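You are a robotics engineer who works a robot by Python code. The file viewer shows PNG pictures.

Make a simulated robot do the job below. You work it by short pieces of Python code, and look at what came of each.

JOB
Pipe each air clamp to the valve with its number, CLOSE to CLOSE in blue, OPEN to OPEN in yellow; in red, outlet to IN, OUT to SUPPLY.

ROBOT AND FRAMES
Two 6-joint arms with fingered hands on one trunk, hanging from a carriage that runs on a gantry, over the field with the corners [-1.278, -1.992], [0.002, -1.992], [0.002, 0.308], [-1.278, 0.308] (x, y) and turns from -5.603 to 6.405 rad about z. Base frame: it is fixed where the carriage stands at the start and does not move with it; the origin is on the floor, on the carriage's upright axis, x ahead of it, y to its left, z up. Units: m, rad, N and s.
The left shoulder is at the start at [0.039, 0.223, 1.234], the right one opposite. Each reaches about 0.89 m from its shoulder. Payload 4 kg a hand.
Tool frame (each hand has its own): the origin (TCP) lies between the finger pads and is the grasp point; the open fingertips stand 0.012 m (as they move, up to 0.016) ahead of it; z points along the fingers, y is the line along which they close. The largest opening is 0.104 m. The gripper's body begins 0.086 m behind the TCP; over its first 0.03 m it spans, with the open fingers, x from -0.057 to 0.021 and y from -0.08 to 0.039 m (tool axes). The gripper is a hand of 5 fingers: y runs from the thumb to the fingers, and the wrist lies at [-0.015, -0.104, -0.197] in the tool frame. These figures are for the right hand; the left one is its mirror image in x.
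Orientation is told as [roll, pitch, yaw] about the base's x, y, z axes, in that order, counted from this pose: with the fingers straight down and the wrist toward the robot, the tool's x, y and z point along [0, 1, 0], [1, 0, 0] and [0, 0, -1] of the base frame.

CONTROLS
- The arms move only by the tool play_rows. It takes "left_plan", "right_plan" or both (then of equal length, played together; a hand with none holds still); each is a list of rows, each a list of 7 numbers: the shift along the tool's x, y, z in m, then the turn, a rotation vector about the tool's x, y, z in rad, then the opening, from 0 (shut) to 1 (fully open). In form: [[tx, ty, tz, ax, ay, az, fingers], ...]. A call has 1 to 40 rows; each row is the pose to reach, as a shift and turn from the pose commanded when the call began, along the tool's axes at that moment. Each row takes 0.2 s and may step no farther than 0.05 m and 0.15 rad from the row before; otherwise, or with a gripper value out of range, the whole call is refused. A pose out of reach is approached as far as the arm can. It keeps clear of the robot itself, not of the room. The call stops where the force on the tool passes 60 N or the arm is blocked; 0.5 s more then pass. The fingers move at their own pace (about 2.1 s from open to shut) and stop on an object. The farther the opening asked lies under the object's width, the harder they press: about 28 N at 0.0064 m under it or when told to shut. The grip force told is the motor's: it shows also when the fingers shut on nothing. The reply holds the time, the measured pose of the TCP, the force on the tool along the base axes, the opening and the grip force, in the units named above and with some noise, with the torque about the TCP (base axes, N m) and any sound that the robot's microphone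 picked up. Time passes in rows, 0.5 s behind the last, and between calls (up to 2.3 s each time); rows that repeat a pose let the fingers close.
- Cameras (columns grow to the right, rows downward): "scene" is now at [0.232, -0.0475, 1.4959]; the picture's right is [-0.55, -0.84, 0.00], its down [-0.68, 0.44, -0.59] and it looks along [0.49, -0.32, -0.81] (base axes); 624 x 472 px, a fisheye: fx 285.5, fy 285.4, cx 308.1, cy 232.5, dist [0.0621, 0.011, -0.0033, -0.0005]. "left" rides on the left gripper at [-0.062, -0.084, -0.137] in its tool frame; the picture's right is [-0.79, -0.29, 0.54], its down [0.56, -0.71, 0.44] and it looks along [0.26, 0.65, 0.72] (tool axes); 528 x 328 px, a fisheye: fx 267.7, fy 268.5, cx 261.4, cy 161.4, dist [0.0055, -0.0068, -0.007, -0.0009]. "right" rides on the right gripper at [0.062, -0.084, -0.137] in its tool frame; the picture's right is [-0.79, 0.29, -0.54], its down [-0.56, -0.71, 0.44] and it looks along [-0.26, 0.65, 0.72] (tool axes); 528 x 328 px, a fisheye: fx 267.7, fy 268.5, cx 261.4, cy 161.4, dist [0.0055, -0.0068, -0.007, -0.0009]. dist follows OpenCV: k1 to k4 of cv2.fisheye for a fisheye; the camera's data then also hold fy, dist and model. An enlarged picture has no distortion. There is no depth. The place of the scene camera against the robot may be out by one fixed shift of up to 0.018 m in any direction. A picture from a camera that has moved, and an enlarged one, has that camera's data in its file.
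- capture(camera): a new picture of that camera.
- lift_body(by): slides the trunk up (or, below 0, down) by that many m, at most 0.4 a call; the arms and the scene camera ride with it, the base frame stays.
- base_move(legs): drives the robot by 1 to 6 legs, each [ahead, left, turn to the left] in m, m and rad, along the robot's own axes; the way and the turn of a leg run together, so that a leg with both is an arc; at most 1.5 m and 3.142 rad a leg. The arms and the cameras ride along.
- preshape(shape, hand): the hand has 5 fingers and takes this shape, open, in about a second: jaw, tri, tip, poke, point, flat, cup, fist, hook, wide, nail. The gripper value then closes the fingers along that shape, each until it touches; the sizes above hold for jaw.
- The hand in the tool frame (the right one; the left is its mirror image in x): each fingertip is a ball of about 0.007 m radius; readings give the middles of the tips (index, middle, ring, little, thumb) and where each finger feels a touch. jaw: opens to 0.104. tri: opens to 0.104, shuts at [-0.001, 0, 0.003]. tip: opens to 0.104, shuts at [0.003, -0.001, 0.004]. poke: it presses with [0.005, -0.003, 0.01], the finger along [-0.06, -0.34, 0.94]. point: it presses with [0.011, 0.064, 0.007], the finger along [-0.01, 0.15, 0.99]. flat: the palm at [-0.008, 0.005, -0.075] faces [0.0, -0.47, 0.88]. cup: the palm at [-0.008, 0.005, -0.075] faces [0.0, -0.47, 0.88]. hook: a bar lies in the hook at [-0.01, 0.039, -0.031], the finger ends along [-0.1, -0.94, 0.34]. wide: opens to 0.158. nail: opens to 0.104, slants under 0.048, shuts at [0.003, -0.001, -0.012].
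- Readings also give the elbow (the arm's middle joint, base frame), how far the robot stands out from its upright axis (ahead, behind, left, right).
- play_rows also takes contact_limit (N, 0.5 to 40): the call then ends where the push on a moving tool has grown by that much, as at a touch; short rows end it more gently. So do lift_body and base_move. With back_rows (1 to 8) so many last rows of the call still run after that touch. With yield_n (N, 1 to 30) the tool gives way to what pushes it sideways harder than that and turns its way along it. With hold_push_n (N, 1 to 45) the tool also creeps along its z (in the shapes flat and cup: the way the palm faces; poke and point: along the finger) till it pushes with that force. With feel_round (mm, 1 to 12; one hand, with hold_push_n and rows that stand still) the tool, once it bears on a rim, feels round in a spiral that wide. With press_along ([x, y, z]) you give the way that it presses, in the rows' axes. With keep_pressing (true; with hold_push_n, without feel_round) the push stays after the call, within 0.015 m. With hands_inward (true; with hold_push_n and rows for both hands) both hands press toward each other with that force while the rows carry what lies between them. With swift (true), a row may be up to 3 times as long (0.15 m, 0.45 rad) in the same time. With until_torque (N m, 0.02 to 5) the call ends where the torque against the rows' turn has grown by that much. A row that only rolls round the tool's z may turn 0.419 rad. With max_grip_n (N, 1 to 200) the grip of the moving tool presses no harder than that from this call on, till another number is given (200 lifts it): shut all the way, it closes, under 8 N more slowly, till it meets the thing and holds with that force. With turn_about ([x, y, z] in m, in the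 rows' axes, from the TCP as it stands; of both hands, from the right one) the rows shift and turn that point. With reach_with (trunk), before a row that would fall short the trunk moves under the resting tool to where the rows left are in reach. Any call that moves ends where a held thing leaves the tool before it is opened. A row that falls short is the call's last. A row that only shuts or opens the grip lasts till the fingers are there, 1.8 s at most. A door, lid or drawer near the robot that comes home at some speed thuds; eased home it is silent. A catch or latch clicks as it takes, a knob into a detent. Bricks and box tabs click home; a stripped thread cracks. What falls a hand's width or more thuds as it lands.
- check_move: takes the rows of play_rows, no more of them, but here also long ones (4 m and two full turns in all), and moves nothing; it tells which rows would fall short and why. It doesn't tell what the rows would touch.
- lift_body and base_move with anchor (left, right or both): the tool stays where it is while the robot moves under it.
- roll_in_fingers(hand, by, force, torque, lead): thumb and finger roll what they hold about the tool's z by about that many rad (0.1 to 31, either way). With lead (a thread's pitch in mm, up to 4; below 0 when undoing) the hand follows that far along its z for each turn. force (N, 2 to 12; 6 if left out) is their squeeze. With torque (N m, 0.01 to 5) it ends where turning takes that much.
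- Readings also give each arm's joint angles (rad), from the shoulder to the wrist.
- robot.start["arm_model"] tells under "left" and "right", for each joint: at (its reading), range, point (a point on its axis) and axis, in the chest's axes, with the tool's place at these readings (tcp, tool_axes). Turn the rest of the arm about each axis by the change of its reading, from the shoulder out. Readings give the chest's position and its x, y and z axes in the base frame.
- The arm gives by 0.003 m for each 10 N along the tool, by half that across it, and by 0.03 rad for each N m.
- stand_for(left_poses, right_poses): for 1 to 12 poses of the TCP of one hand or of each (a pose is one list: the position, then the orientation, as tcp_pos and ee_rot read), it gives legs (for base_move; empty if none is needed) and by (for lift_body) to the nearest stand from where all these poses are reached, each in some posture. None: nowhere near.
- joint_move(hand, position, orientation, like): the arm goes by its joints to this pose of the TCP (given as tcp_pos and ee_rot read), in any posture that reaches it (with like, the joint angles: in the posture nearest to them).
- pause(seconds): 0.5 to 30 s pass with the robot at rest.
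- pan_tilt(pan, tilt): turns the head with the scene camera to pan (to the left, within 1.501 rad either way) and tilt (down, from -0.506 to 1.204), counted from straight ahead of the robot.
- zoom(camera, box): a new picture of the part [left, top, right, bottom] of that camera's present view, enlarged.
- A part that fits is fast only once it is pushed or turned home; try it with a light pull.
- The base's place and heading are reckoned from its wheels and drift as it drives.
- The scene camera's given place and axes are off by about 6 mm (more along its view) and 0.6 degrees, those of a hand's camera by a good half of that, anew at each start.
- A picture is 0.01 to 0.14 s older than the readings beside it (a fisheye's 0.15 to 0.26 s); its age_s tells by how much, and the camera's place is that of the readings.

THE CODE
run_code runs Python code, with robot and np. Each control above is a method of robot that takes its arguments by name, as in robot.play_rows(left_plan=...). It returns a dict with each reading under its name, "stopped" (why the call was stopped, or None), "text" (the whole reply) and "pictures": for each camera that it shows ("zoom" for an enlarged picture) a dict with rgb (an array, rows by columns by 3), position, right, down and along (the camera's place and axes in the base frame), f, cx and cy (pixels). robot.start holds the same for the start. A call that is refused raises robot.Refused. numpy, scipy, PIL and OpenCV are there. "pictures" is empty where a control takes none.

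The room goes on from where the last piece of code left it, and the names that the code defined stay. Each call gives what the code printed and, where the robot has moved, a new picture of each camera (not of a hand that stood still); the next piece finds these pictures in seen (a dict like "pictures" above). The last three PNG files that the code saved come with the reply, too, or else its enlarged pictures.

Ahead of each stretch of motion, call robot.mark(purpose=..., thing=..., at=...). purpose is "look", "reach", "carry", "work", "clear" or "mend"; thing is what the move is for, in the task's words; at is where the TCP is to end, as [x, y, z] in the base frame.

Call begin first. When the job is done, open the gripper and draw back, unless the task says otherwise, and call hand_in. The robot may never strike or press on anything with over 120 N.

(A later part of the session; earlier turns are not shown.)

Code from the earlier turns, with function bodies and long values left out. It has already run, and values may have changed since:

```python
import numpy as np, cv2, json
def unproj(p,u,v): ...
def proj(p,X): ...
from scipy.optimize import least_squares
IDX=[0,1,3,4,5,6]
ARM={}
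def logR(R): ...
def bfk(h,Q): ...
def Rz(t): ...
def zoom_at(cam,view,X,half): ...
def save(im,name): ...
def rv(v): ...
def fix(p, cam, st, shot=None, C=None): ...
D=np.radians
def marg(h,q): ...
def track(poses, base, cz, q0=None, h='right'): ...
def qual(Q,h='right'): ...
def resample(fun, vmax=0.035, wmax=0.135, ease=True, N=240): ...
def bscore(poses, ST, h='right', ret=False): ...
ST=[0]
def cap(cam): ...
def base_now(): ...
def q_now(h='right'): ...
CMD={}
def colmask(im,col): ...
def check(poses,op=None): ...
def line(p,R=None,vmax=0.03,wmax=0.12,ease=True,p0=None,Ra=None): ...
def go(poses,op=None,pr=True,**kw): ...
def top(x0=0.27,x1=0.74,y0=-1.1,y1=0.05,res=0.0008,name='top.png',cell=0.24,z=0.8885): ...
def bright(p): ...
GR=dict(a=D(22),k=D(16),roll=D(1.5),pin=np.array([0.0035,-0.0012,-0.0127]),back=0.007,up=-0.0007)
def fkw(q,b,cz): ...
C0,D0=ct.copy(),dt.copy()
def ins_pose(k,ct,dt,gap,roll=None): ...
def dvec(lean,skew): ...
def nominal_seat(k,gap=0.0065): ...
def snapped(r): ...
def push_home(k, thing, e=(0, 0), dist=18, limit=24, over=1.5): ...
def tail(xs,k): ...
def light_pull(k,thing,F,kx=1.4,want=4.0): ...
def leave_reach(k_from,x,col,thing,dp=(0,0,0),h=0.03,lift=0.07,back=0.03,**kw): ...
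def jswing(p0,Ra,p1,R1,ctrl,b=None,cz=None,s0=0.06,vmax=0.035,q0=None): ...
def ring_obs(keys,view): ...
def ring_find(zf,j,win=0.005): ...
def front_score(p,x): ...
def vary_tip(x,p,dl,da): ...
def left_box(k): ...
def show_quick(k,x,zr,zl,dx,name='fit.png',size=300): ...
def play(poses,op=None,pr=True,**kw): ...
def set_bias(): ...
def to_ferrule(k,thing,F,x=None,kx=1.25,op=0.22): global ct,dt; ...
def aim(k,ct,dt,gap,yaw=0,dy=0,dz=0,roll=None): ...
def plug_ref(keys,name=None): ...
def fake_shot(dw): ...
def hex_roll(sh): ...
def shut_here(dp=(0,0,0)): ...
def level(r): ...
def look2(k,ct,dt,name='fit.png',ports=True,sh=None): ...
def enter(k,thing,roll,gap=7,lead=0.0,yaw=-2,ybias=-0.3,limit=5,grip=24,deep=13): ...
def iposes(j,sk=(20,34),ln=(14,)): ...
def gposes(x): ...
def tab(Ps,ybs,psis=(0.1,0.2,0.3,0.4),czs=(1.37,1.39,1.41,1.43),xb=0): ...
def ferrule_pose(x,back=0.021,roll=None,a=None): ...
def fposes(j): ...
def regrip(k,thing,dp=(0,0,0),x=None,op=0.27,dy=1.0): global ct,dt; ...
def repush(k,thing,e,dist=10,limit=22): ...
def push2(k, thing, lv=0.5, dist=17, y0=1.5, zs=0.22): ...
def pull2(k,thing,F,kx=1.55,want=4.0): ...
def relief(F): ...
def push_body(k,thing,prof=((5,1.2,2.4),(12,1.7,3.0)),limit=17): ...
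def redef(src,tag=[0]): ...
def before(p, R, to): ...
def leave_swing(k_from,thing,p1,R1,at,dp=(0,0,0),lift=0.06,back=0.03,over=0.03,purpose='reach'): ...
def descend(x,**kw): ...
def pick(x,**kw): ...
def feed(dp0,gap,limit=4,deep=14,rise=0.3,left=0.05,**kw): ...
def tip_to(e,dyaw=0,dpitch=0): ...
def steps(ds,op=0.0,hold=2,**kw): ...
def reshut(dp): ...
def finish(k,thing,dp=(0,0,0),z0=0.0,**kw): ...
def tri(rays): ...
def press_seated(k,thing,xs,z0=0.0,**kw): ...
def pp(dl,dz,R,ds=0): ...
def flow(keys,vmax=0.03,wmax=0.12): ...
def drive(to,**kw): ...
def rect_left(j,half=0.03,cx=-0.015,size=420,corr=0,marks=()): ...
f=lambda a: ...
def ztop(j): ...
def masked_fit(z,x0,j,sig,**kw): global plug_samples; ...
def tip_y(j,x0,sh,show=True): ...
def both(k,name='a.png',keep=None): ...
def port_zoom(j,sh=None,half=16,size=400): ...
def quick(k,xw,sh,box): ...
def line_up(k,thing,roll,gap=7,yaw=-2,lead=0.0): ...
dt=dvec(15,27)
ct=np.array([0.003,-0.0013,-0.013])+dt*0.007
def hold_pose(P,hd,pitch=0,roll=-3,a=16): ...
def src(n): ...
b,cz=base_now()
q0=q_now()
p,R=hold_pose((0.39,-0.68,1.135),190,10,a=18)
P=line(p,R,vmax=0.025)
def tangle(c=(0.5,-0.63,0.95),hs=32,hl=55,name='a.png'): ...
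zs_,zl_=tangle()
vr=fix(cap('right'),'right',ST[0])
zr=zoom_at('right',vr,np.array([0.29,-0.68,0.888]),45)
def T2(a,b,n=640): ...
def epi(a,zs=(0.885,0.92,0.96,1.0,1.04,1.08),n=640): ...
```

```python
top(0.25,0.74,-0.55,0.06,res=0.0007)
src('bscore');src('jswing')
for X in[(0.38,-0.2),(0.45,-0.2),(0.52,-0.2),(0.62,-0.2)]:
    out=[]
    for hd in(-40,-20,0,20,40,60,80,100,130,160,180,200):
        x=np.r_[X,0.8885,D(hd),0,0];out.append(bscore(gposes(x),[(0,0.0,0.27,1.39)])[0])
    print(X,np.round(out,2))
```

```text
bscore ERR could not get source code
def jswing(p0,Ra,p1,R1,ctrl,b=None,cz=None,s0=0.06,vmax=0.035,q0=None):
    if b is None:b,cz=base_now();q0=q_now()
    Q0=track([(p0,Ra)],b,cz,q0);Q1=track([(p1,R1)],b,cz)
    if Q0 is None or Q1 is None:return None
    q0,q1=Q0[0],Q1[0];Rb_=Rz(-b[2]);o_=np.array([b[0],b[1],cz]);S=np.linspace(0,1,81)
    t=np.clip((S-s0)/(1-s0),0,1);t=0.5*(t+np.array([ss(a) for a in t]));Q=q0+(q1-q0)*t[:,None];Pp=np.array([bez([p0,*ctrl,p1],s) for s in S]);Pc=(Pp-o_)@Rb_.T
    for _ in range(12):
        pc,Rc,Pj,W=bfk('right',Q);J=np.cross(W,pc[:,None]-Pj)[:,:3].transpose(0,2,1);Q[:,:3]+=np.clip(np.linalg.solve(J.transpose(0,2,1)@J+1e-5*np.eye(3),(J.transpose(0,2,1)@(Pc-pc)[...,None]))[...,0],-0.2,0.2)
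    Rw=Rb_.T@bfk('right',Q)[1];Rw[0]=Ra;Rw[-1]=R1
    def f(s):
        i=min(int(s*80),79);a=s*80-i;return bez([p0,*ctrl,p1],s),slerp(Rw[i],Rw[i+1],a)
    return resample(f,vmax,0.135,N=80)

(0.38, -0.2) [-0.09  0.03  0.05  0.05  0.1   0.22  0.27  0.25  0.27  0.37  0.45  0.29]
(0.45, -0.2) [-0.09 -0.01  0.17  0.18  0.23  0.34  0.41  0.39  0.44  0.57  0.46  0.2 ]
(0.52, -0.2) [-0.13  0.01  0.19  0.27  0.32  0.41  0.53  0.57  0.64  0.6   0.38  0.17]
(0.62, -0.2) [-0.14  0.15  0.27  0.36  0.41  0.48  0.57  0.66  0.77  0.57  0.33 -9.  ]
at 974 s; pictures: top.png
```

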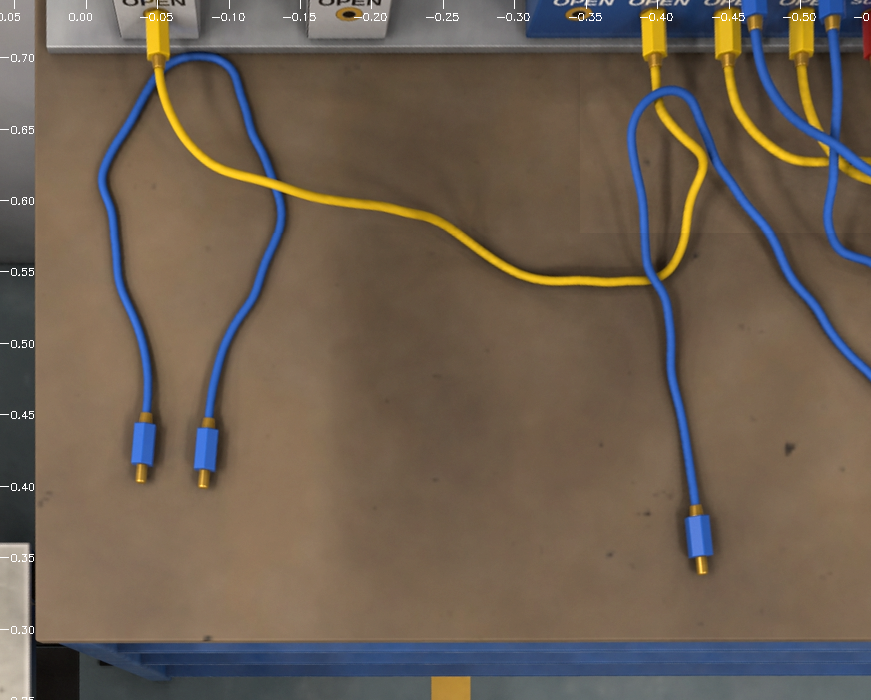

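```python
for cz_ in(1.61,1.75,1.9):
  for X in[(0.42,-0.65),(0.45,-0.45),(0.5,-0.25)]:
    print(cz_,X)
    for pt in(0,25,45):
        out=[]
        for hd in(0,30,60,90,120,150,170,190):
            out.append(bscore([hold_pose((*X,1.57),hd,pt,a=18)],[(0,-0.1465,0.272,cz_)])[0])
        print('    ',pt,np.round(out,2))
print(robot.start['text'][:1500])
```

```text
1.61 (0.42, -0.65)
     0 [-9. -9. -9. -9. -9. -9. -9. -9.]
     25 [-9.   -9.   -9.   -9.   -9.   -9.   -9.   -0.62]
     45 [-9.   -9.   -9.   -9.   -9.   -9.   -0.69 -9.  ]
1.61 (0.45, -0.45)
     0 [-0.78 -0.82 -9.   -9.   -9.   -9.   -9.    0.02]
     25 [-0.66 -9.   -9.   -9.   -9.   -9.   -0.11 -0.42]
     45 [-0.41 -9.   -9.   -9.   -9.   -9.   -1.81 -1.52]
1.61 (0.5, -0.25)
     0 [-0.51 -0.37 -0.4  -0.55 -0.67 -0.44 -0.4  -0.45]
     25 [-0.18 -0.15 -0.47 -0.4  -0.03 -0.17 -0.34 -0.54]
     45 [-0.46 -0.27 -0.37 -0.01  0.31 -0.   -0.3  -0.56]
1.75 (0.42, -0.65)
     0 [-9. -9. -9. -9. -9. -9. -9. -9.]
     25 [-9.  -9.  -9.  -9.  -9.  -9.  -9.  -0.1]
     45 [-9.   -9.   -9.   -9.   -9.   -9.   -0.4  -0.65]
1.75 (0.45, -0.45)
     0 [-0.67 -0.61 -9.   -9.   -9.   -9.   -9.   -9.  ]
     25 [-0.37 -9.   -9.   -9.   -9.   -9.    0.26 -0.19]
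     45 [-0.06 -9.   -9.   -9.   -9.   -9.   -0.11 -0.49]
1.75 (0.5, -0.25)
     0 [-0.31 -0.11 -0.08 -0.23 -0.33 -0.22 -0.22 -0.32]
     25 [-0.27 -0.22 -0.07 -0.06  0.2   0.   -0.23 -0.47]
     45 [-0.5  -0.36 -0.05  0.02  0.31  0.1  -0.25 -0.54]
1.9 (0.42, -0.65)
     0 [-9. -9. -9. -9. -9. -9. -9. -9.]
     25 [-9.   -9.   -9.   -9.   -9.   -9.    0.23 -0.06]
     45 [-9.   -9.   -9.   -9.   -9.   -0.06 -0.31 -0.44]
1.9 (0.45, -0.45)
     0 [-0.29 -0.08  0.05 -9.   -9.   -9.   -9.    0.39]
     25 [ 0.16  0.06 -9.   -9.   -9.    0.35  0.28 -0.11]
     45 [ 0.23  0.01 -9.   -9.   -9.    0.35 -0.1  -0.43]
1.9 (0.5, -0.25)
     0 [-0.05 -0.05  0.    0.18  0.16  0.12  0.04 -0.1 ]
     25 [-0.19 -0.13  0.15  0.23  0.37  0.16 -0.08 -0.3 ]
     45 [-0.25 -0.14  0.2   0.26  0.51  0.16 -0.16 -0.41]
time: 0.0
left_tcp_pos: [0.5933, 0.424, 1.1517]
left_ee_rot: [-0.001, 0.001, -0.001]
left_ft_force: [0.6, 0.3, 0.2]
left_torque: [0.0, 0.01, 0.01]
left_width: 0.1037
left_grip_force: 0.0
left_shape: jaw
left_fingertips: [[-0.0106, 0.0573, 0.0025], [0.0099, 0.0586, 0.0045], [0.0316, 0.0593, -0.0004], [0.055, 0.0549, -0.0179], [-0.0005, -0.0594, 0.0024]]
left_joint angles: [0.988, 0.461, 0.0, 1.66, 0.476, -1.991, 0.044]
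left_elbow: [0.3144, 0.3742, 1.0869]
right_tcp_pos: [0.2657, -0.3628, 1.2961]
right_ee_rot: [-0.001, 0.001, -0.001]
right_ft_force: [-0.5, 1.3, 0.6]
right_torque: [0.02, 0.0, -0.04]
right_width: 0.1035
right_grip_force: 0.0
right_shape: jaw
right_fingertips: [[0.0103, 0.0575, 0.0032], [-0.0106, 0.0597, 0.004], [-0.0313, 0.0591, 0.0001], [-0.0547, 0.0554, -0.0177], [0.0001, -0.0581, 0.0021]]
right_joint angles: [0.944, 1.777, 0.0, 2.105, -1.244, 1.724, -2.615]
right_elbow: [0.0024, -0.5612, 1.3019]
trunk travel left (down, up): [-0.407, 0.393]
robot x, y, heading: [-0.0028, -0.0012, -0.003]
stands out: [0.669, 0.094, 0.487, 0.634]
chest position: [-0.0013, -0.0003, 1.2338]
chest axes: [[1.0, 0.0, 0.0], [0.0, 1.0, 0.0], [0.0, 0.0, 1.0]]
head pan, tilt: [-0.578, 0.944]
at 974 s; pictures: none, as the robot has not moved
```

```python
HD=(-30,0,30,60,90,120,150,170,190)
for z_ in(1.35,1.47,1.58):
  for X in[(0.45,-0.58),(0.48,-0.42),(0.5,-0.25)]:
    print(z_,X)
    for pt in(30,50,70,90):
        out=[]
        for hd in HD:
            out.append(bscore([hold_pose((*X,z_),hd,pt,a=18)],[(0,-0.1465,0.272,1.61)])[0])
        print('    ',pt,' '.join('  . ' if v<-5 else '%4.1f'%v for v in out))
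```

```text
1.35 (0.45, -0.58)
     30 -0.0   .    .    .    .    .    .   0.1 -0.3
     50 -0.1   .    .    .    .    .   0.0 -0.4 -0.6
     70  0.1   .    .    .    .    .  -0.4 -0.6   . 
     90  0.5  0.3   .    .    .    .    .    .    . 
1.35 (0.48, -0.42)
     30 -0.1  0.1 -0.0   .    .    .   0.5  0.0 -0.3
     50  0.2  0.2  0.0   .    .    .   0.2 -0.2 -0.6
     70 -0.1  0.1  0.0   .    .    .   0.0 -0.4 -0.7
     90  0.3  0.4  0.5  0.2   .    .  -0.1 -0.5 -0.7
1.35 (0.5, -0.25)
     30 -0.2 -0.3 -0.2  0.1  0.1  0.3  0.1 -0.2 -0.4
     50 -0.2 -0.4 -0.3  0.1  0.1  0.4  0.1 -0.2 -0.5
     70 -0.2 -0.3 -0.2  0.1  0.2  0.6  0.1 -0.3 -0.6
     90 -0.1 -0.1  0.2  0.2  0.3  0.7  0.1 -0.3 -0.6
1.47 (0.45, -0.58)
     30   .    .    .    .    .    .    .  -0.1 -0.4
     50   .    .    .    .    .    .    .  -0.5 -0.8
     70 -0.1   .    .    .    .    .    .  -0.7   . 
     90  0.2   .    .    .    .    .  -1.7 -1.4   . 
1.47 (0.48, -0.42)
     30 -0.3 -0.3   .    .    .    .   0.4 -0.1 -0.4
     50  0.1  0.0   .    .    .    .   0.2 -0.3 -0.6
     70  0.1  0.0   .    .    .    .    .  -1.8 -1.5
     90 -0.1 -0.0   .    .    .    .  -2.1 -1.7 -1.4
1.47 (0.5, -0.25)
     30 -0.2 -0.3 -0.2 -0.2 -0.0  0.2 -0.0 -0.3 -0.5
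     50 -0.3 -0.6 -0.4   .  -0.0  0.3  0.1 -0.3 -0.6
     70 -0.3 -0.6 -0.5   .   0.1  0.4  0.2 -0.2 -0.6
     90 -0.2 -0.3 -0.4 -0.0  0.1   .   0.3 -0.2 -0.5
1.58 (0.45, -0.58)
     30 -0.8   .    .    .    .    .    .  -0.4 -0.7
     50 -0.6   .    .    .    .    .    .    .  -1.3
     70 -0.3   .    .    .    .    .    .  -1.4   . 
     90 -0.0   .    .    .    .    .  -1.8 -1.5 -1.4
1.58 (0.48, -0.42)
     30 -0.4 -0.5   .    .    .    .   0.1 -0.3 -0.6
     50 -0.0 -0.2   .    .    .    .    .  -1.8 -1.5
     70  0.1 -0.0   .    .    .    .  -2.1 -1.7 -1.5
     90  0.2 -0.0   .    .    .    .  -2.2 -1.8 -1.6
1.58 (0.5, -0.25)
     30 -0.2 -0.2 -0.1 -0.5 -0.2  0.1 -0.1 -0.3 -0.5
     50 -0.3 -0.5 -0.3 -0.3 -0.0  0.3  0.0 -0.3 -0.6
     70 -0.4 -0.8 -0.5   .    .   0.4  0.2 -0.2 -1.6
     90 -0.3 -0.7 -0.6   .   0.0   .  -2.4 -2.0 -1.7
at 974 s; pictures: none, as the robot has not moved
```

```python
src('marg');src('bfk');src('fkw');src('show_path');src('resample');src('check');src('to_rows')
am=robot.start['arm_model']['right'];print([ (j['range']) for j in am['joints']] if 'joints' in am else am.keys())
print(IDX,np.round(q_now(),2),ct,dt)
```

```text
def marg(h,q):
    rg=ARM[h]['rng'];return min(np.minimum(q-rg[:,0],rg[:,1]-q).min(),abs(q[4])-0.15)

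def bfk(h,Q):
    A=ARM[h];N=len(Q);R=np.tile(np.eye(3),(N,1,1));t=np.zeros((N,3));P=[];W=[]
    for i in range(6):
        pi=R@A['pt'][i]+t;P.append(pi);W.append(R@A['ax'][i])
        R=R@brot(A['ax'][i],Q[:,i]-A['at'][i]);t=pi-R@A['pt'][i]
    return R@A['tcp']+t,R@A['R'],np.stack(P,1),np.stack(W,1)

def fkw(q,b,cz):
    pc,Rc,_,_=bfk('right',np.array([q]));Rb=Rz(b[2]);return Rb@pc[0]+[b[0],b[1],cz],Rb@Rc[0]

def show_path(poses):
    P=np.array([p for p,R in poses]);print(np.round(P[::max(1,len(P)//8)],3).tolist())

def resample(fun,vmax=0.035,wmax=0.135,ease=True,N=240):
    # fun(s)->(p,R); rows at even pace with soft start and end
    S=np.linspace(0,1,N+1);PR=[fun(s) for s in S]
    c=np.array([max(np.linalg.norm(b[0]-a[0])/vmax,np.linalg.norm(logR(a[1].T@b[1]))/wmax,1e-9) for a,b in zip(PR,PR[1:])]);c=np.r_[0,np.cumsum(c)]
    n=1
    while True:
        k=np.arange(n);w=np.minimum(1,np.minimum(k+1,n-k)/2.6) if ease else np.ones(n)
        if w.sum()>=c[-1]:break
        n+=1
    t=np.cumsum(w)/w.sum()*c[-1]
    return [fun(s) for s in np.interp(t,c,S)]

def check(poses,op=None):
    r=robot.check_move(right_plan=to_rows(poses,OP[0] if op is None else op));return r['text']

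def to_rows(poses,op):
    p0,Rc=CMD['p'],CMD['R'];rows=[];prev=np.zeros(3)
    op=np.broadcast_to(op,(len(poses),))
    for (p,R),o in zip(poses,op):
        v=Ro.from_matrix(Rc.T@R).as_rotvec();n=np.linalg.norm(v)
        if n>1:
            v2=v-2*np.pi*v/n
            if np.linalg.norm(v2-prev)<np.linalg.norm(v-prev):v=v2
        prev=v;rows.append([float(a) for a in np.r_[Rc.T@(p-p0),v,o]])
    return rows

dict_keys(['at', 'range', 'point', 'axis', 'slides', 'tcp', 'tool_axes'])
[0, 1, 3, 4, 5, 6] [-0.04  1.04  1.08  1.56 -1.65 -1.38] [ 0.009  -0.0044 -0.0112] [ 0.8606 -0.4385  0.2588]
at 974 s; pictures: none, as the robot has not moved
```

```python
print(np.round(ARM['right']['rng'],2))
b,cz=base_now();DN=dvec(18,24)
def pin_of(q,b,cz):
    p,R=fkw(q,b,cz);d=R@DN;return p+R@GR['pin'],d,p,R
def q_for(P,w,b,cz,q0):
    # wrist joints fixed at w, arm joints solved for the pinch point
    f=least_squares(lambda a:pin_of(np.r_[a,w],b,cz)[0]-P,q0[:3]);return np.r_[f.x,w],np.linalg.norm(f.fun)
def desc(q,b,cz):
    P,d,p,R=pin_of(q,b,cz);return '%s P%s hd %.0f pitch %.0f marg %.2f toolz %s'%(np.round(q,2),np.round(P,3),np.degrees(np.arctan2(d[1],d[0])),np.degrees(np.arcsin(d[2])),marg('right',q),np.round(R[:,2],2))
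qn=q_now();print(desc(qn,b,cz))
for P in[(0.42,-0.62,1.35),(0.45,-0.58,1.55),(0.47,-0.42,1.59),(0.5,-0.25,1.58),(0.45,-0.25,1.4)]:
    q,e=q_for(np.array(P),qn[3:],b,cz,qn);print(desc(q,b,cz),round(e,4))
# insertion posture at the later stand
for st_ in[(0,-0.1465,0.272,1.39),(0,0.0,0.272,1.39)]:
    pi_,Ri_=ins_pose('v1O',C0,dvec(15,24),0.032);qi=track([(pi_,Ri_)],np.array(st_[:3]),st_[3])[0];print(desc(qi,np.array(st_[:3]),st_[3]))
```

```text
[[-1.15  2.97]
 [-0.4   2.57]
 [ 0.03  2.51]
 [-2.86  2.86]
 [-2.01  2.01]
 [-3.    3.  ]]
[-0.04  1.04  1.08  1.56 -1.65 -1.38] P[ 0.39  -0.679  1.134] hd -171 pitch 10 marg 0.36 toolz [-0.45 -0.12 -0.88]
[-0.41  1.77  2.1   1.56 -1.65 -1.38] P[ 0.42 -0.62  1.35] hd -110 pitch 27 marg 0.36 toolz [ 0.08 -0.75 -0.65] 0.0
[-0.21  2.31  2.4   1.56 -1.65 -1.38] P[ 0.462 -0.567  1.547] hd -97 pitch 47 marg 0.12 toolz [ 0.51 -0.81 -0.28] 0.018
[ 0.61  1.55  2.61  1.56 -1.65 -1.38] P[ 0.47 -0.42  1.59] hd -85 pitch -5 marg -0.10 toolz [ 0.89 -0.2  -0.4 ] 0.0
[ 0.72  0.81  2.45  1.56 -1.65 -1.38] P[ 0.5  -0.25  1.58] hd -64 pitch -43 marg 0.06 toolz [ 0.8   0.39 -0.46] 0.0
[ 0.28  0.75  2.43  1.56 -1.65 -1.38] P[ 0.45 -0.25  1.4 ] hd -90 pitch -45 marg 0.09 toolz [ 0.5   0.36 -0.79] 0.0
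[ 0.57  0.    1.03 -0.41 -1.71  2.31] P[ 0.645 -0.338  0.924] hd 0 pitch -1 marg 0.30 toolz [ 0.29  0.15 -0.94]
[ 0.49  0.28  1.11 -0.17 -1.67  2.19] P[ 0.645 -0.338  0.924] hd 0 pitch -1 marg 0.34 toolz [ 0.29  0.15 -0.94]
at 974 s; pictures: none, as the robot has not moved
```

```python
RG_=ARM['right']['rng']
def jopt(Pp,q0,b,cz,pitch,qend=None,wq=1.0,init=None,hd=None,mg=0.22,wend=0.3,wp=2.0):
    N=len(Pp);Rb=Rz(b[2]);o=np.array([b[0],b[1],cz]);Pc=(np.array(Pp)-o)@Rb
    def res(v):
        Q=v.reshape(N,6);p,R,_,_=bfk('right',Q);P=p+R@GR['pin'];d=(R@DN)@Rb.T;A=np.vstack([q0,Q]);pt=np.arcsin(np.clip(d[:,2],-1,1))
        r=[(P-Pc).ravel()*150,np.diff(A,axis=0).ravel()*wq,np.diff(A,2,axis=0).ravel()*2,np.maximum(0,mg-(Q-RG_[:,0])).ravel()*15,np.maximum(0,mg-(RG_[:,1]-Q)).ravel()*15,np.maximum(0,Q[:,4]+0.5)*10,np.maximum(0,D(pitch[0])-pt)*wp,np.maximum(0,pt-D(pitch[1]))*wp,np.maximum(0,R[:,2,2]-0.1)*3]
        if qend is not None:r.append((Q[-1]-qend)[3:]*wend)
        return np.concatenate(r)
    v0=(np.tile(q0,(N,1)) if init is None else init).ravel();f=least_squares(res,v0,max_nfev=60);return f.x.reshape(N,6),f.cost
from scipy.interpolate import CubicSpline
def spl(W,N):
    W=np.array(W,float);s=np.r_[0,np.cumsum(np.linalg.norm(np.diff(W,axis=0),axis=1))];return CubicSpline(s/s[-1],W,bc_type='natural')(np.linspace(0,1,N+1)[1:])
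P0=pin_of(qn,b,cz)[0]
Pp=spl([P0,(0.42,-0.68,1.36),(0.425,-0.62,1.565),(0.44,-0.45,1.60),(0.50,-0.25,1.59)],20)
pl=(np.interp(np.arange(20),[0,5,19],[10,30,30]),np.full(20,85.))
Q,c=jopt(Pp,qn,b,cz,pl,qend=qi);print(c)
for q in Q:print(desc(q,b,cz))
```

```text
53.87055146053509
[-0.09  1.14  1.22  1.61 -1.66 -1.28] P[ 0.396 -0.68   1.173] hd -169 pitch 12 marg 0.34 toolz [-0.47 -0.19 -0.86]
[-0.15  1.24  1.35  1.64 -1.67 -1.19] P[ 0.403 -0.681  1.212] hd -168 pitch 14 marg 0.34 toolz [-0.48 -0.27 -0.83]
[-0.2   1.36  1.46  1.68 -1.66 -1.1 ] P[ 0.409 -0.682  1.252] hd -166 pitch 16 marg 0.34 toolz [-0.48 -0.37 -0.79]
[-0.25  1.48  1.56  1.71 -1.66 -1.03] P[ 0.414 -0.682  1.294] hd -166 pitch 19 marg 0.35 toolz [-0.48 -0.47 -0.74]
[-0.3   1.62  1.64  1.75 -1.67 -0.96] P[ 0.418 -0.681  1.336] hd -165 pitch 23 marg 0.34 toolz [-0.48 -0.57 -0.66]
[-0.34  1.77  1.69  1.8  -1.69 -0.9 ] P[ 0.421 -0.679  1.381] hd -167 pitch 27 marg 0.32 toolz [-0.5  -0.65 -0.57]
[-0.37  1.9   1.71  1.86 -1.73 -0.83] P[ 0.423 -0.676  1.427] hd -171 pitch 31 marg 0.28 toolz [-0.53 -0.71 -0.46]
[-0.38  2.02  1.72  1.92 -1.78 -0.76] P[ 0.424 -0.669  1.471] hd -177 pitch 34 marg 0.23 toolz [-0.57 -0.74 -0.36]
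[-0.36  2.11  1.72  1.99 -1.82 -0.68] P[ 0.426 -0.656  1.511] hd 176 pitch 33 marg 0.19 toolz [-0.61 -0.73 -0.3 ]
[-0.27  2.16  1.72  2.07 -1.83 -0.58] P[ 0.426 -0.637  1.545] hd 171 pitch 28 marg 0.18 toolz [-0.65 -0.67 -0.35]
[-0.14  2.16  1.68  2.2  -1.81 -0.42] P[ 0.426 -0.611  1.571] hd 162 pitch 21 marg 0.20 toolz [-0.71 -0.5  -0.5 ]
[ 0.03  2.07  1.62  2.38 -1.8  -0.17] P[ 0.427 -0.576  1.587] hd 150 pitch 21 marg 0.21 toolz [-0.74 -0.14 -0.65]
[ 0.24  1.89  1.63  2.47 -1.79  0.1 ] P[ 0.43  -0.535  1.596] hd 144 pitch 27 marg 0.22 toolz [-0.72  0.17 -0.67]
[ 0.47  1.74  1.84  2.32 -1.73  0.29] P[ 0.433 -0.49   1.6  ] hd 146 pitch 19 marg 0.27 toolz [-0.61  0.17 -0.78]
[ 0.6   1.72  2.43  1.67 -1.59  0.29] P[ 0.448 -0.451  1.596] hd 163 pitch -29 marg 0.09 toolz [ 0.04 -0.4  -0.92]
[-0.77  1.64  2.43 -1.26 -1.58 -0.22] P[ 0.458 -0.407  1.601] hd -77 pitch -10 marg 0.09 toolz [ 0.47 -0.36  0.81]
[-0.57  1.91  1.69 -2.22 -1.51 -0.58] P[ 0.46  -0.364  1.597] hd -132 pitch 57 marg 0.50 toolz [-0.55  0.69  0.47]
[-0.45  2.19  1.62 -2.48 -1.37 -0.72] P[ 0.473 -0.326  1.595] hd -177 pitch 47 marg 0.38 toolz [-0.67  0.72 -0.16]
[-0.43  2.31  1.68 -2.44 -1.2  -0.74] P[ 0.486 -0.288  1.593] hd 171 pitch 44 marg 0.26 toolz [-0.61  0.74 -0.3 ]
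[-0.44  2.35  1.78 -2.28 -1.01 -0.71] P[ 0.5  -0.25  1.59] hd 159 pitch 51 marg 0.22 toolz [-0.5   0.84 -0.22]
at 974 s; pictures: none, as the robot has not moved
```

```python
def arm_solve(Wg,P,b,cz,qa,it=25):
    Rb=Rz(b[2]);Pc=(np.array(P)-[b[0],b[1],cz])@Rb;Q=np.c_[np.broadcast_to(qa,(len(Wg),3)),Wg].copy()
    for _ in range(it):
        p,R,Pj,W=bfk('right',Q);pp_=p+R@GR['pin'];J=np.cross(W,pp_[:,None]-Pj)[:,:3].transpose(0,2,1)
        Q[:,:3]+=np.clip(np.linalg.solve(J.transpose(0,2,1)@J+1e-4*np.eye(3),(J.transpose(0,2,1)@(Pc-pp_)[...,None]))[...,0],-0.3,0.3)
    p,R,_,_=bfk('right',Q);err=np.linalg.norm(p+R@GR['pin']-Pc,axis=1);d=(R@DN)@Rb.T
    m=np.minimum(Q-RG_[:,0],RG_[:,1]-Q).min(1);return Q,err,d,m,R[:,2,2]
Wg=np.array([(a,c_,e) for a in np.arange(-2.6,2.61,0.2) for c_ in np.arange(-1.85,-0.4,0.2) for e in np.arange(-2.8,2.81,0.2)])
def feas(P,b,cz):
    Q,err,d,m,tz=arm_solve(Wg,P,b,cz,np.array([0.2,1.2,1.7]));ok=(err<0.002)&(m>0.12)&(tz<0.25);return Q[ok],d[ok],m[ok]
b2=np.array([0,0.04,0.272])
for P in[(0.43,-0.44,1.55),(0.45,-0.36,1.55),(0.5,-0.36,1.55),(0.47,-0.28,1.55),(0.53,-0.28,1.55),(0.5,-0.18,1.55),(0.56,-0.18,1.55),(0.47,-0.18,1.42),(0.42,-0.22,1.28)]:
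    Q,d,m=feas(P,b2,1.61);hd=np.degrees(np.arctan2(d[:,1],d[:,0]))%360;pt=np.degrees(np.arcsin(d[:,2]));print(P,len(Q))
    for lo,hi in((0,20),(20,45),(45,70),(70,90)):
        s=(pt>=lo)&(pt<hi);print('    ',lo,' '.join('%d'%min(9,int(10*m[s&((hd+45)%360>=h)&((hd+45)%360<h+30)].max(initial=0))) for h in range(0,360,30)))
```

```text
(0.43, -0.44, 1.55) 23
     0 0 0 0 0 0 1 1 1 0 0 0 0
     20 0 0 0 0 0 0 1 1 1 1 0 0
     45 0 0 0 0 0 0 0 0 0 0 0 0
     70 0 0 0 0 0 0 0 0 0 0 0 0
(0.45, -0.36, 1.55) 338
     0 2 1 1 1 1 3 3 3 3 3 3 3
     20 0 1 0 0 1 1 3 2 0 1 1 1
     45 0 1 1 0 0 1 1 0 0 0 0 0
     70 0 1 0 0 0 0 0 0 0 0 0 0
(0.5, -0.36, 1.55) 636
     0 3 3 3 3 3 5 5 4 1 3 4 3
     20 1 0 3 3 3 3 3 1 0 0 1 2
     45 0 1 3 2 2 2 1 1 0 0 0 0
     70 0 0 2 0 0 0 0 1 0 0 0 0
(0.47, -0.28, 1.55) 657
     0 2 1 3 3 5 5 5 4 1 1 1 2
     20 0 2 4 3 4 4 4 2 1 0 0 0
     45 1 2 3 1 2 2 2 1 1 0 1 1
     70 1 0 2 0 0 0 0 0 0 0 0 0
(0.53, -0.28, 1.55) 1206
     0 3 4 5 5 5 6 6 4 0 1 1 2
     20 0 1 5 5 6 6 5 3 0 1 0 0
     45 1 3 3 4 4 4 3 3 0 0 1 1
     70 0 3 0 2 2 2 2 1 0 0 0 2
(0.5, -0.18, 1.55) 1229
     0 1 4 4 3 3 4 6 6 2 0 0 0
     20 0 0 4 5 4 5 5 6 2 0 0 0
     45 0 0 2 4 5 5 4 4 4 0 0 0
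     70 0 0 0 0 2 2 2 4 1 0 0 0
(0.56, -0.18, 1.55) 2294
     0 2 4 5 5 3 6 7 6 1 1 1 0
     20 1 5 6 5 5 6 7 5 2 0 1 0
     45 1 1 6 6 6 6 7 6 2 0 1 1
     70 1 0 2 4 4 3 4 3 2 0 0 0
(0.47, -0.18, 1.42) 1288
     0 0 0 5 4 2 3 4 5 3 0 0 0
     20 0 0 4 5 5 5 5 5 2 0 0 0
     45 0 0 2 4 5 5 5 4 2 0 0 0
     70 0 0 0 2 3 1 3 2 2 0 0 0
(0.42, -0.22, 1.28) 1781
     0 0 1 6 5 4 4 5 6 5 1 2 1
     20 1 1 6 6 6 6 6 6 1 1 1 2
     45 1 1 2 6 6 6 6 4 2 1 1 0
     70 0 0 0 3 4 4 3 2 1 0 0 0
at 974 s; pictures: none, as the robot has not moved
```

```python
def dp_path(Pp,q0,b,cz,hds,pts,wh=0.5,wp=0.5):
    layers=[];prev=np.array([q0]);cost=np.zeros(1);back=[]
    for P,h,pt in zip(Pp,hds,pts):
        Q,d,m=feas(P,b,cz)
        if len(Q)==0:print('none at',P);return None
        hd=np.arctan2(d[:,1],d[:,0]);pi_=np.arcsin(d[:,2]);c=wh*((hd-D(h)+np.pi)%(2*np.pi)-np.pi)**2+wp*(pi_-D(pt))**2+8*np.maximum(0,0.35-m)**2
        E=((Q[:,None]-prev[None])**2).sum(-1)+cost[None];j=E.argmin(1);cost=E.min(1)+c;back.append(j);layers.append(Q);prev=Q
    i=cost.argmin();out=[]
    for Q,j in zip(layers[::-1],back[::-1]):out.append(Q[i]);i=j[i]
    return np.array(out[::-1])
Pp1=spl([P0,(0.43,-0.675,1.36),(0.47,-0.60,1.56)],10);pl=(np.interp(np.arange(10),[0,4,9],[10,25,25]),np.full(10,85.))
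Q1,c=jopt(Pp1,qn,b,cz,pl,mg=0.25);print(c)
for q in Q1:print(desc(q,b,cz))
b2=np.array([0,0.03,0.272]);Pa=pin_of(Q1[-1],b2,cz)[0]
Pp2=spl([Pa,(0.52,-0.33,1.575),(0.55,-0.19,1.56)],8)
Q2=dp_path(Pp2,Q1[-1],b2,cz,np.linspace(160,40,8),np.linspace(25,40,8))
for q in Q2:print(desc(q,b2,cz))
```

```text
0.16396543505388878
[-0.09  1.14  1.24  1.59 -1.69 -1.32] P[ 0.397 -0.682  1.178] hd -165 pitch 12 marg 0.32 toolz [-0.45 -0.22 -0.86]
[-0.14  1.25  1.39  1.6  -1.72 -1.27] P[ 0.405 -0.684  1.223] hd -160 pitch 14 marg 0.29 toolz [-0.43 -0.34 -0.84]
[-0.18  1.36  1.52  1.62 -1.73 -1.22] P[ 0.413 -0.684  1.267] hd -155 pitch 16 marg 0.27 toolz [-0.4  -0.46 -0.79]
[-0.21  1.48  1.64  1.63 -1.75 -1.18] P[ 0.421 -0.682  1.311] hd -151 pitch 20 marg 0.26 toolz [-0.35 -0.58 -0.73]
[-0.24  1.6   1.75  1.65 -1.75 -1.15] P[ 0.429 -0.676  1.354] hd -147 pitch 23 marg 0.25 toolz [-0.29 -0.68 -0.67]
[-0.24  1.73  1.84  1.67 -1.76 -1.13] P[ 0.437 -0.666  1.396] hd -144 pitch 25 marg 0.25 toolz [-0.23 -0.76 -0.61]
[-0.22  1.84  1.92  1.69 -1.76 -1.11] P[ 0.445 -0.653  1.438] hd -141 pitch 27 marg 0.25 toolz [-0.15 -0.82 -0.55]
[-0.18  1.95  2.    1.7  -1.74 -1.1 ] P[ 0.453 -0.637  1.479] hd -139 pitch 28 marg 0.26 toolz [-0.05 -0.87 -0.5 ]
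[-0.12  2.05  2.09  1.71 -1.71 -1.09] P[ 0.462 -0.619  1.519] hd -136 pitch 27 marg 0.30 toolz [ 0.06 -0.89 -0.45]
[-0.06  2.16  2.16  1.7  -1.65 -1.09] P[ 0.47 -0.6   1.56] hd -134 pitch 25 marg 0.35 toolz [ 0.19 -0.9  -0.39]
[ 0.05  2.13  1.9   2.   -1.45 -0.4 ] P[ 0.488 -0.397  1.566] hd 175 pitch -4 marg 0.44 toolz [-0.3  -0.57 -0.76]
[ 0.18  1.94  1.72  2.2  -1.45  0.  ] P[ 0.502 -0.369  1.571] hd 144 pitch 4 marg 0.56 toolz [-0.44  0.04 -0.9 ]
[ 0.28  1.8   1.71  2.2  -1.45  0.4 ] P[ 0.516 -0.341  1.574] hd 125 pitch 17 marg 0.56 toolz [-0.45  0.38 -0.81]
[ 0.33  1.71  1.73  2.2  -1.45  0.8 ] P[ 0.526 -0.312  1.575] hd 106 pitch 30 marg 0.56 toolz [-0.43  0.63 -0.65]
[ 0.39  1.59  1.74  2.2  -1.45  1.  ] P[ 0.534 -0.283  1.574] hd 98 pitch 39 marg 0.56 toolz [-0.42  0.76 -0.5 ]
[ 0.41  1.51  1.79  2.2  -1.45  1.4 ] P[ 0.541 -0.252  1.57 ] hd 71 pitch 44 marg 0.56 toolz [-0.34  0.89 -0.31]
[ 0.44  1.4   1.81  2.2  -1.45  1.6 ] P[ 0.546 -0.221  1.565] hd 57 pitch 47 marg 0.56 toolz [-0.31  0.94 -0.15]
[ 0.47  1.28  1.82  2.2  -1.45  1.8 ] P[ 0.55 -0.19  1.56] hd 42 pitch 45 marg 0.56 toolz [-0.27  0.96 -0.  ]
at 974 s; pictures: none, as the robot has not moved
```

```python
def jopt(Pp,q0,b,cz,pts,hds,init,wq=1.0,mg=0.25,wp=0.6,wh=0.5,wpos=150):
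    N=len(Pp);Rb=Rz(b[2]);o=np.array([b[0],b[1],cz]);Pc=(np.array(Pp)-o)@Rb
    def res(v):
        Q=v.reshape(N,6);p,R,_,_=bfk('right',Q);P=p+R@GR['pin'];d=(R@DN)@Rb.T;A=np.vstack([q0,Q]);pt=np.arcsin(np.clip(d[:,2],-1,1));hd=np.arctan2(d[:,1],d[:,0])
        return np.concatenate([(P-Pc).ravel()*wpos,np.diff(A,axis=0).ravel()*wq,np.diff(A,2,axis=0).ravel()*3,np.maximum(0,mg-(Q-RG_[:,0])).ravel()*10,np.maximum(0,mg-(RG_[:,1]-Q)).ravel()*10,np.maximum(0,Q[:,4]+0.5)*10,(np.radians(pts)-pt)*wp,((np.radians(hds)-hd+np.pi)%(2*np.pi)-np.pi)*wh])
    f=least_squares(res,np.array(init).ravel(),max_nfev=80);return f.x.reshape(N,6),f.cost
sh_=np.array([0,b2[1]-b[1],0])
PP=spl([P0,(0.425,-0.675,1.36),(0.455,-0.60,1.555),(0.51,-0.33-sh_[1],1.58),(0.54,-0.19-sh_[1],1.565)],19)
QQ,c=jopt(PP,qn,b,cz,np.interp(np.arange(19),[0,6,13,18],[12,30,25,40]),np.interp(np.arange(19),[0,7,11,18],[188,180,160,45]),np.vstack([Q1,Q1[-1:],Q2]),wh=np.r_[np.full(18,0.5),2]);print(c)
for q in QQ:print(desc(q,b,cz))
```

```text
0.5536189739825327
[-0.07  1.12  1.16  1.63 -1.67 -1.29] P[ 0.397 -0.68   1.168] hd -172 pitch 11 marg 0.34 toolz [-0.48 -0.13 -0.87]
[-0.1   1.21  1.23  1.7  -1.68 -1.21] P[ 0.404 -0.681  1.203] hd -172 pitch 13 marg 0.33 toolz [-0.5  -0.15 -0.85]
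[-0.13  1.29  1.3   1.76 -1.68 -1.13] P[ 0.41  -0.682  1.239] hd -173 pitch 14 marg 0.33 toolz [-0.52 -0.18 -0.84]
[-0.15  1.39  1.36  1.82 -1.68 -1.05] P[ 0.416 -0.681  1.275] hd -174 pitch 16 marg 0.32 toolz [-0.54 -0.22 -0.81]
[-0.18  1.49  1.42  1.88 -1.69 -0.97] P[ 0.421 -0.679  1.312] hd -176 pitch 18 marg 0.32 toolz [-0.56 -0.27 -0.78]
[-0.2   1.59  1.47  1.93 -1.7  -0.9 ] P[ 0.424 -0.676  1.35 ] hd -177 pitch 20 marg 0.31 toolz [-0.59 -0.32 -0.74]
[-0.22  1.7   1.51  1.99 -1.72 -0.82] P[ 0.426 -0.671  1.389] hd -180 pitch 23 marg 0.29 toolz [-0.62 -0.37 -0.69]
[-0.23  1.81  1.54  2.04 -1.74 -0.73] P[ 0.428 -0.664  1.429] hd 176 pitch 25 marg 0.27 toolz [-0.66 -0.41 -0.63]
[-0.23  1.91  1.56  2.09 -1.76 -0.63] P[ 0.431 -0.654  1.467] hd 171 pitch 25 marg 0.25 toolz [-0.69 -0.42 -0.58]
[-0.21  1.99  1.57  2.15 -1.77 -0.51] P[ 0.435 -0.64   1.502] hd 163 pitch 24 marg 0.24 toolz [-0.73 -0.39 -0.57]
[-0.16  2.05  1.57  2.21 -1.75 -0.36] P[ 0.442 -0.623  1.532] hd 155 pitch 20 marg 0.26 toolz [-0.74 -0.31 -0.59]
[-0.1   2.08  1.56  2.28 -1.7  -0.19] P[ 0.455 -0.601  1.555] hd 145 pitch 16 marg 0.31 toolz [-0.73 -0.16 -0.66]
[-0.04  2.09  1.56  2.35 -1.61  0.02] P[ 0.472 -0.573  1.569] hd 134 pitch 14 marg 0.40 toolz [-0.69  0.03 -0.72]
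[ 0.01  2.07  1.58  2.41 -1.5   0.24] P[ 0.491 -0.542  1.577] hd 123 pitch 17 marg 0.45 toolz [-0.62  0.25 -0.74]
[ 0.04  2.04  1.62  2.47 -1.39  0.47] P[ 0.509 -0.509  1.58 ] hd 111 pitch 23 marg 0.39 toolz [-0.55  0.47 -0.7 ]
[ 0.06  2.    1.68  2.51 -1.29  0.71] P[ 0.522 -0.474  1.579] hd 99 pitch 31 marg 0.35 toolz [-0.47  0.65 -0.6 ]
[ 0.07  1.96  1.74  2.55 -1.18  0.94] P[ 0.53  -0.439  1.576] hd 85 pitch 39 marg 0.31 toolz [-0.39  0.8  -0.46]
[ 0.08  1.89  1.82  2.58 -1.07  1.17] P[ 0.536 -0.403  1.571] hd 68 pitch 46 marg 0.28 toolz [-0.3   0.91 -0.28]
[ 0.08  1.82  1.9   2.61 -0.94  1.4 ] P[ 0.54  -0.367  1.565] hd 46 pitch 50 marg 0.25 toolz [-0.19  0.98 -0.08]
at 974 s; pictures: none, as the robot has not moved
```

```python
PP=spl([P0,(0.425,-0.68,1.36),(0.42,-0.615,1.575),(0.49,-0.33-sh_[1],1.595),(0.54,-0.19-sh_[1],1.565)],19)
QQ,c=jopt(PP,qn,b,cz,np.interp(np.arange(19),[0,6,13,18],[12,30,25,40]),np.interp(np.arange(19),[0,7,11,18],[188,180,160,45]),QQ,wh=np.r_[np.full(18,0.5),2]);print(c)
for q in QQ[8:14]:print(desc(q,b,cz))
def jplay_poses(Q,b,cz,q0=None,vmax=0.032):
    q0=q_now() if q0 is None else q0;A=np.vstack([q0,Q]);cs=CubicSpline(np.linspace(0,1,len(A)),A,bc_type='natural');pa,Ra=fkw(q0,b,cz);dp=CMD['p']-pa;dR=logR(CMD['R']@Ra.T)
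    def f(s):
        p,R=fkw(cs(s),b,cz);return p+dp*(1-s),rv(dR*(1-s))@R
    return resample(f,vmax,0.13,N=80)
P=jplay_poses(QQ[:11],b,cz);print(len(P),check(P,0.0))
```

```text
3.2242946998384427
[-0.42  2.08  1.69  2.01 -1.84 -0.67] P[ 0.412 -0.661  1.491] hd 174 pitch 38 marg 0.16 toolz [-0.67 -0.69 -0.26]
[-0.34  2.13  1.74  2.02 -1.89 -0.59] P[ 0.412 -0.648  1.527] hd 171 pitch 36 marg 0.11 toolz [-0.67 -0.71 -0.23]
[-0.23  2.17  1.78  2.05 -1.88 -0.48] P[ 0.415 -0.63   1.558] hd 168 pitch 28 marg 0.13 toolz [-0.67 -0.69 -0.29]
[-0.11  2.2   1.79  2.1  -1.8  -0.32] P[ 0.425 -0.607  1.58 ] hd 161 pitch 16 marg 0.21 toolz [-0.68 -0.58 -0.45]
[-0.01  2.2   1.76  2.19 -1.67 -0.09] P[ 0.443 -0.578  1.592] hd 149 pitch 7 marg 0.33 toolz [-0.67 -0.36 -0.64]
[ 0.05  2.17  1.73  2.29 -1.55  0.16] P[ 0.466 -0.545  1.596] hd 134 pitch 6 marg 0.40 toolz [-0.63 -0.06 -0.77]
16 every row is in reach
right fingertips at the last pose, as now bent (base frame): [[0.412, -0.625, 1.548], [0.457, -0.607, 1.569], [0.473, -0.615, 1.569], [0.489, -0.622, 1.57], [0.421, -0.637, 1.567]]
at 974 s; pictures: scene
```

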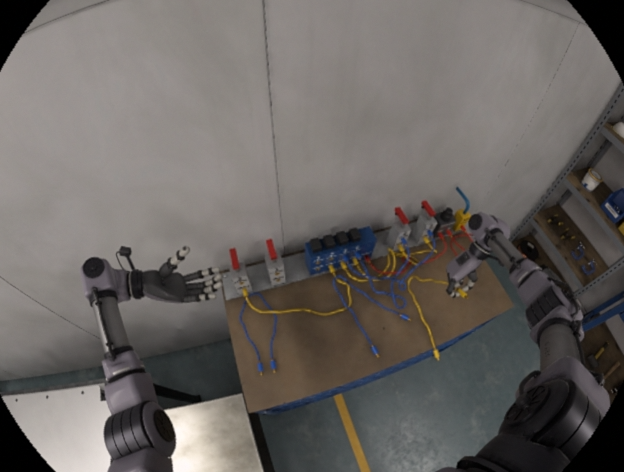

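```python
PP=spl([P0,(0.43,-0.675,1.36),(0.437,-0.605,1.572),(0.495,-0.33-sh_[1],1.595),(0.54,-0.19-sh_[1],1.565)],19)
QQ,c=jopt(PP,qn,b,cz,np.interp(np.arange(19),[0,6,13,18],[12,30,25,40]),np.interp(np.arange(19),[0,7,11,18],[188,180,160,45]),QQ,wh=np.r_[np.full(18,0.5),2]);print(c)
for q in QQ[8:13]:print(desc(q,b,cz))
P=jplay_poses(QQ[:12],b,cz);print(len(P),qual(track(P,b,cz,q_now())))
robot.mark(purpose='mend',thing='yellow hose of clamp 1: lift its tail back from the bench edge',at=P[-1][0].tolist())
r=go(P,0.0)
zs_,zl_=tangle(c=(0.45,-0.62,0.95),hs=40,hl=70)
```

```text
0.9689532118749591
[-0.36  2.05  1.71  1.97 -1.77 -0.65] P[ 0.424 -0.656  1.481] hd 176 pitch 31 marg 0.23 toolz [-0.63 -0.68 -0.36]
[-0.32  2.12  1.73  2.02 -1.81 -0.54] P[ 0.425 -0.643  1.518] hd 169 pitch 29 marg 0.20 toolz [-0.67 -0.67 -0.32]
[-0.25  2.17  1.73  2.08 -1.8  -0.41] P[ 0.428 -0.626  1.549] hd 162 pitch 23 marg 0.20 toolz [-0.71 -0.61 -0.36]
[-0.16  2.2   1.7   2.17 -1.75 -0.23] P[ 0.438 -0.604  1.573] hd 153 pitch 14 marg 0.26 toolz [-0.74 -0.45 -0.5 ]
[-0.07  2.21  1.67  2.27 -1.65 -0.02] P[ 0.454 -0.576  1.587] hd 140 pitch 9 marg 0.35 toolz [-0.72 -0.22 -0.66]
18 (np.float64(0.2), 0.12)
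t 977.8 stop None | tcp [ 0.4313 -0.6129  1.565 ] F [-0.3, -0.2, -1.0] w 0.0074 g 12.4 q [-0.16  2.2   1.7   2.17 -1.75 -0.23] cz 1.6102
    right_touch: [[0.0057, 0.0059, -0.012], -, -, -, [-0.0005, -0.0078, -0.0131]]
at 978 s; pictures: scene, right, a.png
```

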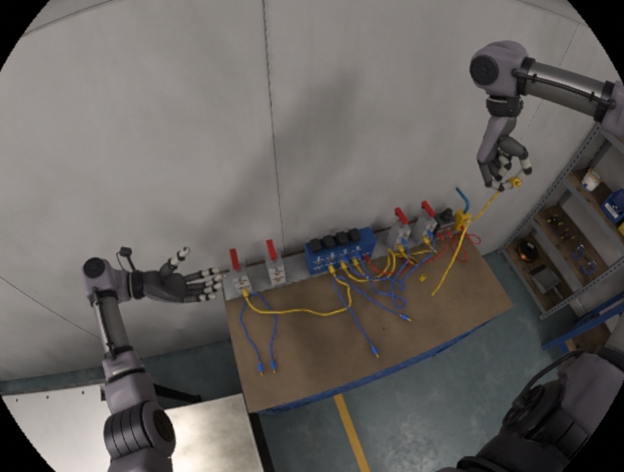

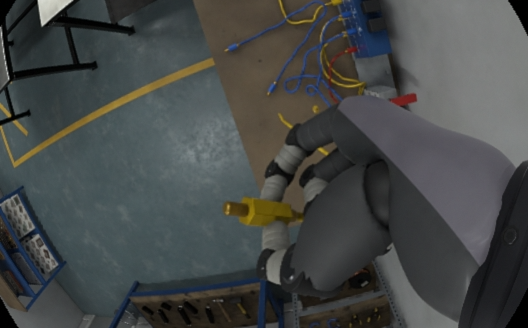

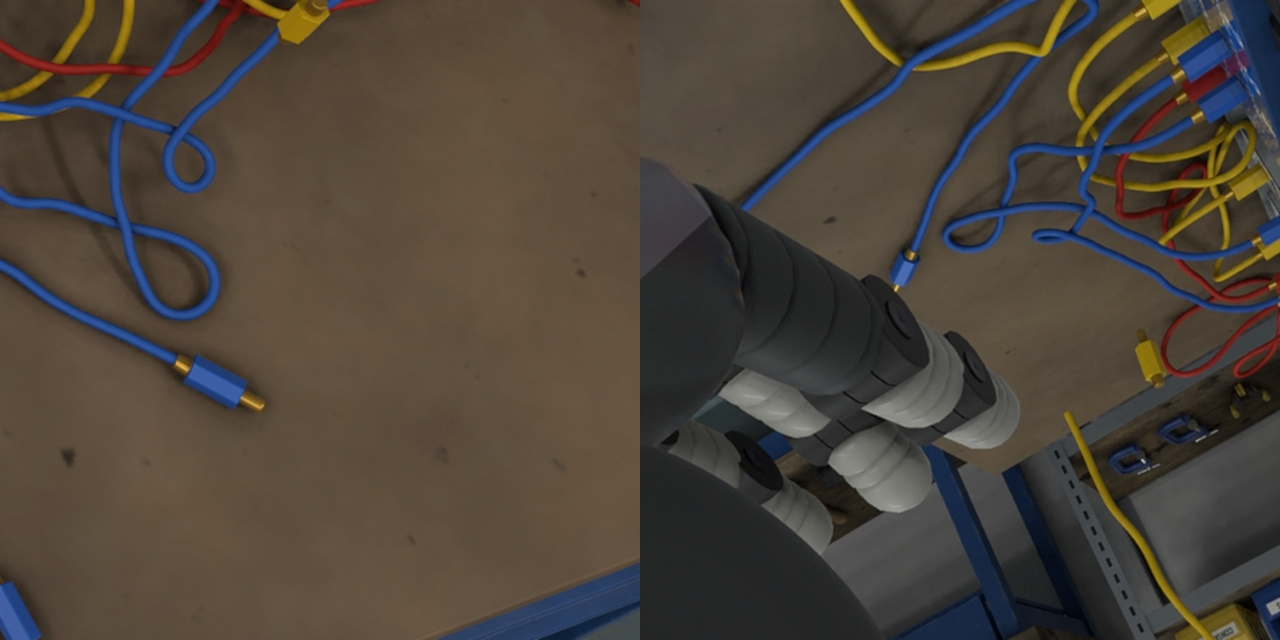

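```python
zs_,zl_=tangle(c=(0.47,-0.64,1.02),hs=55,hl=80)
v=cap('scene');save(cv2.resize(v['rgb'][100:400,300:600],(900,900),interpolation=cv2.INTER_CUBIC),'s.png');print(v.get('age_s'))
```

```text
0.19
at 982 s; pictures: a.png, s.png
```

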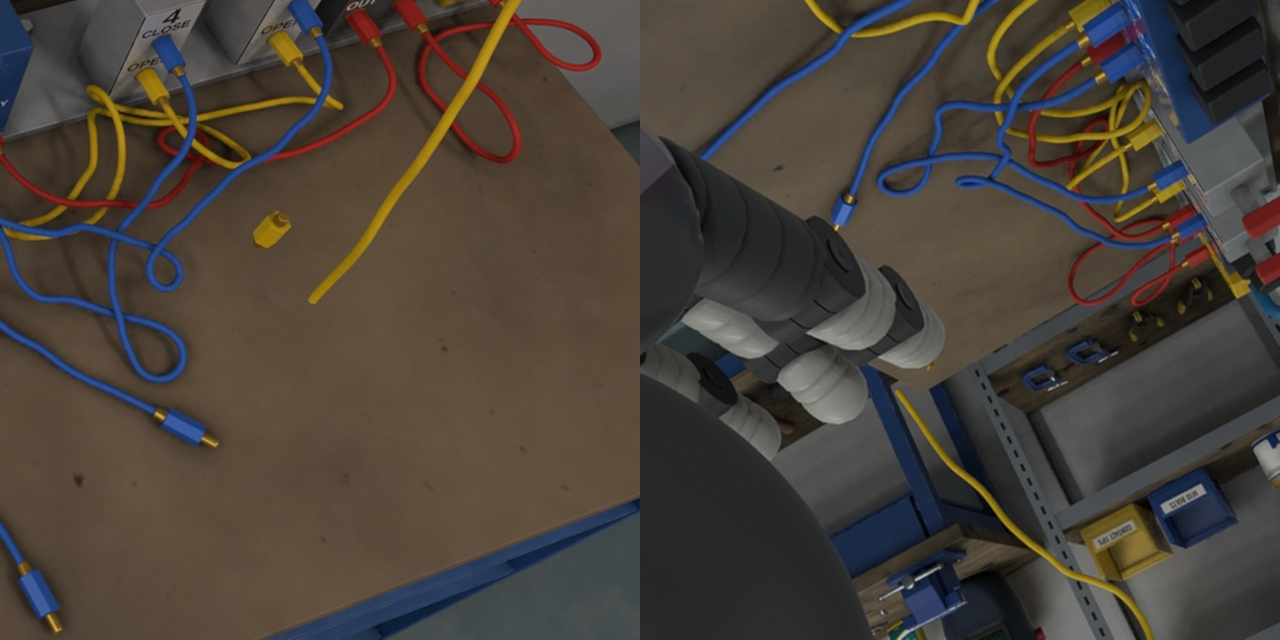

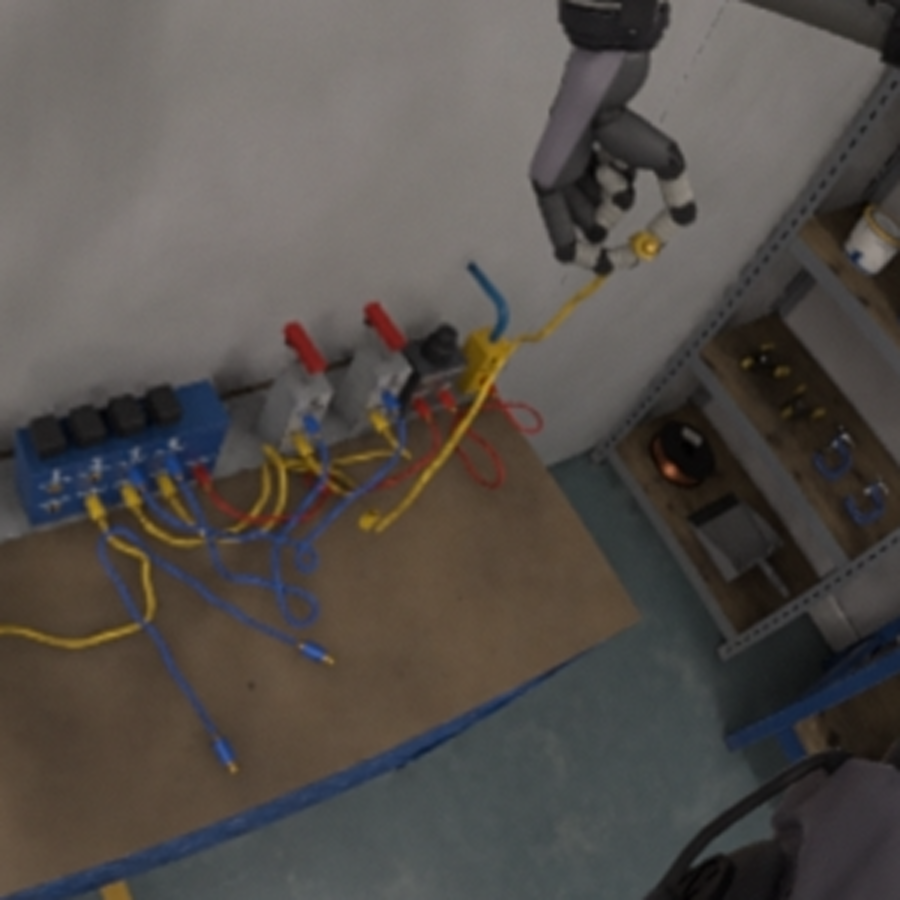

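```python
def blob(p,col='y'):
    m=colmask(p['rgb'],col);return m
vs=fix(cap('scene'),'scene',ST[0]);vl=fix(cap('left'),'left',ST[0]);ims=[];ZZ=[]
for i in range(4):
    a=zoom_at('scene',vs,np.array([0.47,-0.64,1.03]),45);b_=zoom_at('left',vl,np.array([0.47,-0.64,1.03]),60);ZZ.append((fix(a,'scene',ST[0]),fix(b_,'left',ST[0])))
    ims+=[cv2.resize(bright(q)['rgb'],(320,320),interpolation=cv2.INTER_AREA) for q in(a,b_)]
save(np.vstack([np.hstack(ims[0::2]),np.hstack(ims[1::2])]),'a.png')
```

```text
at 986 s; pictures: a.png
```

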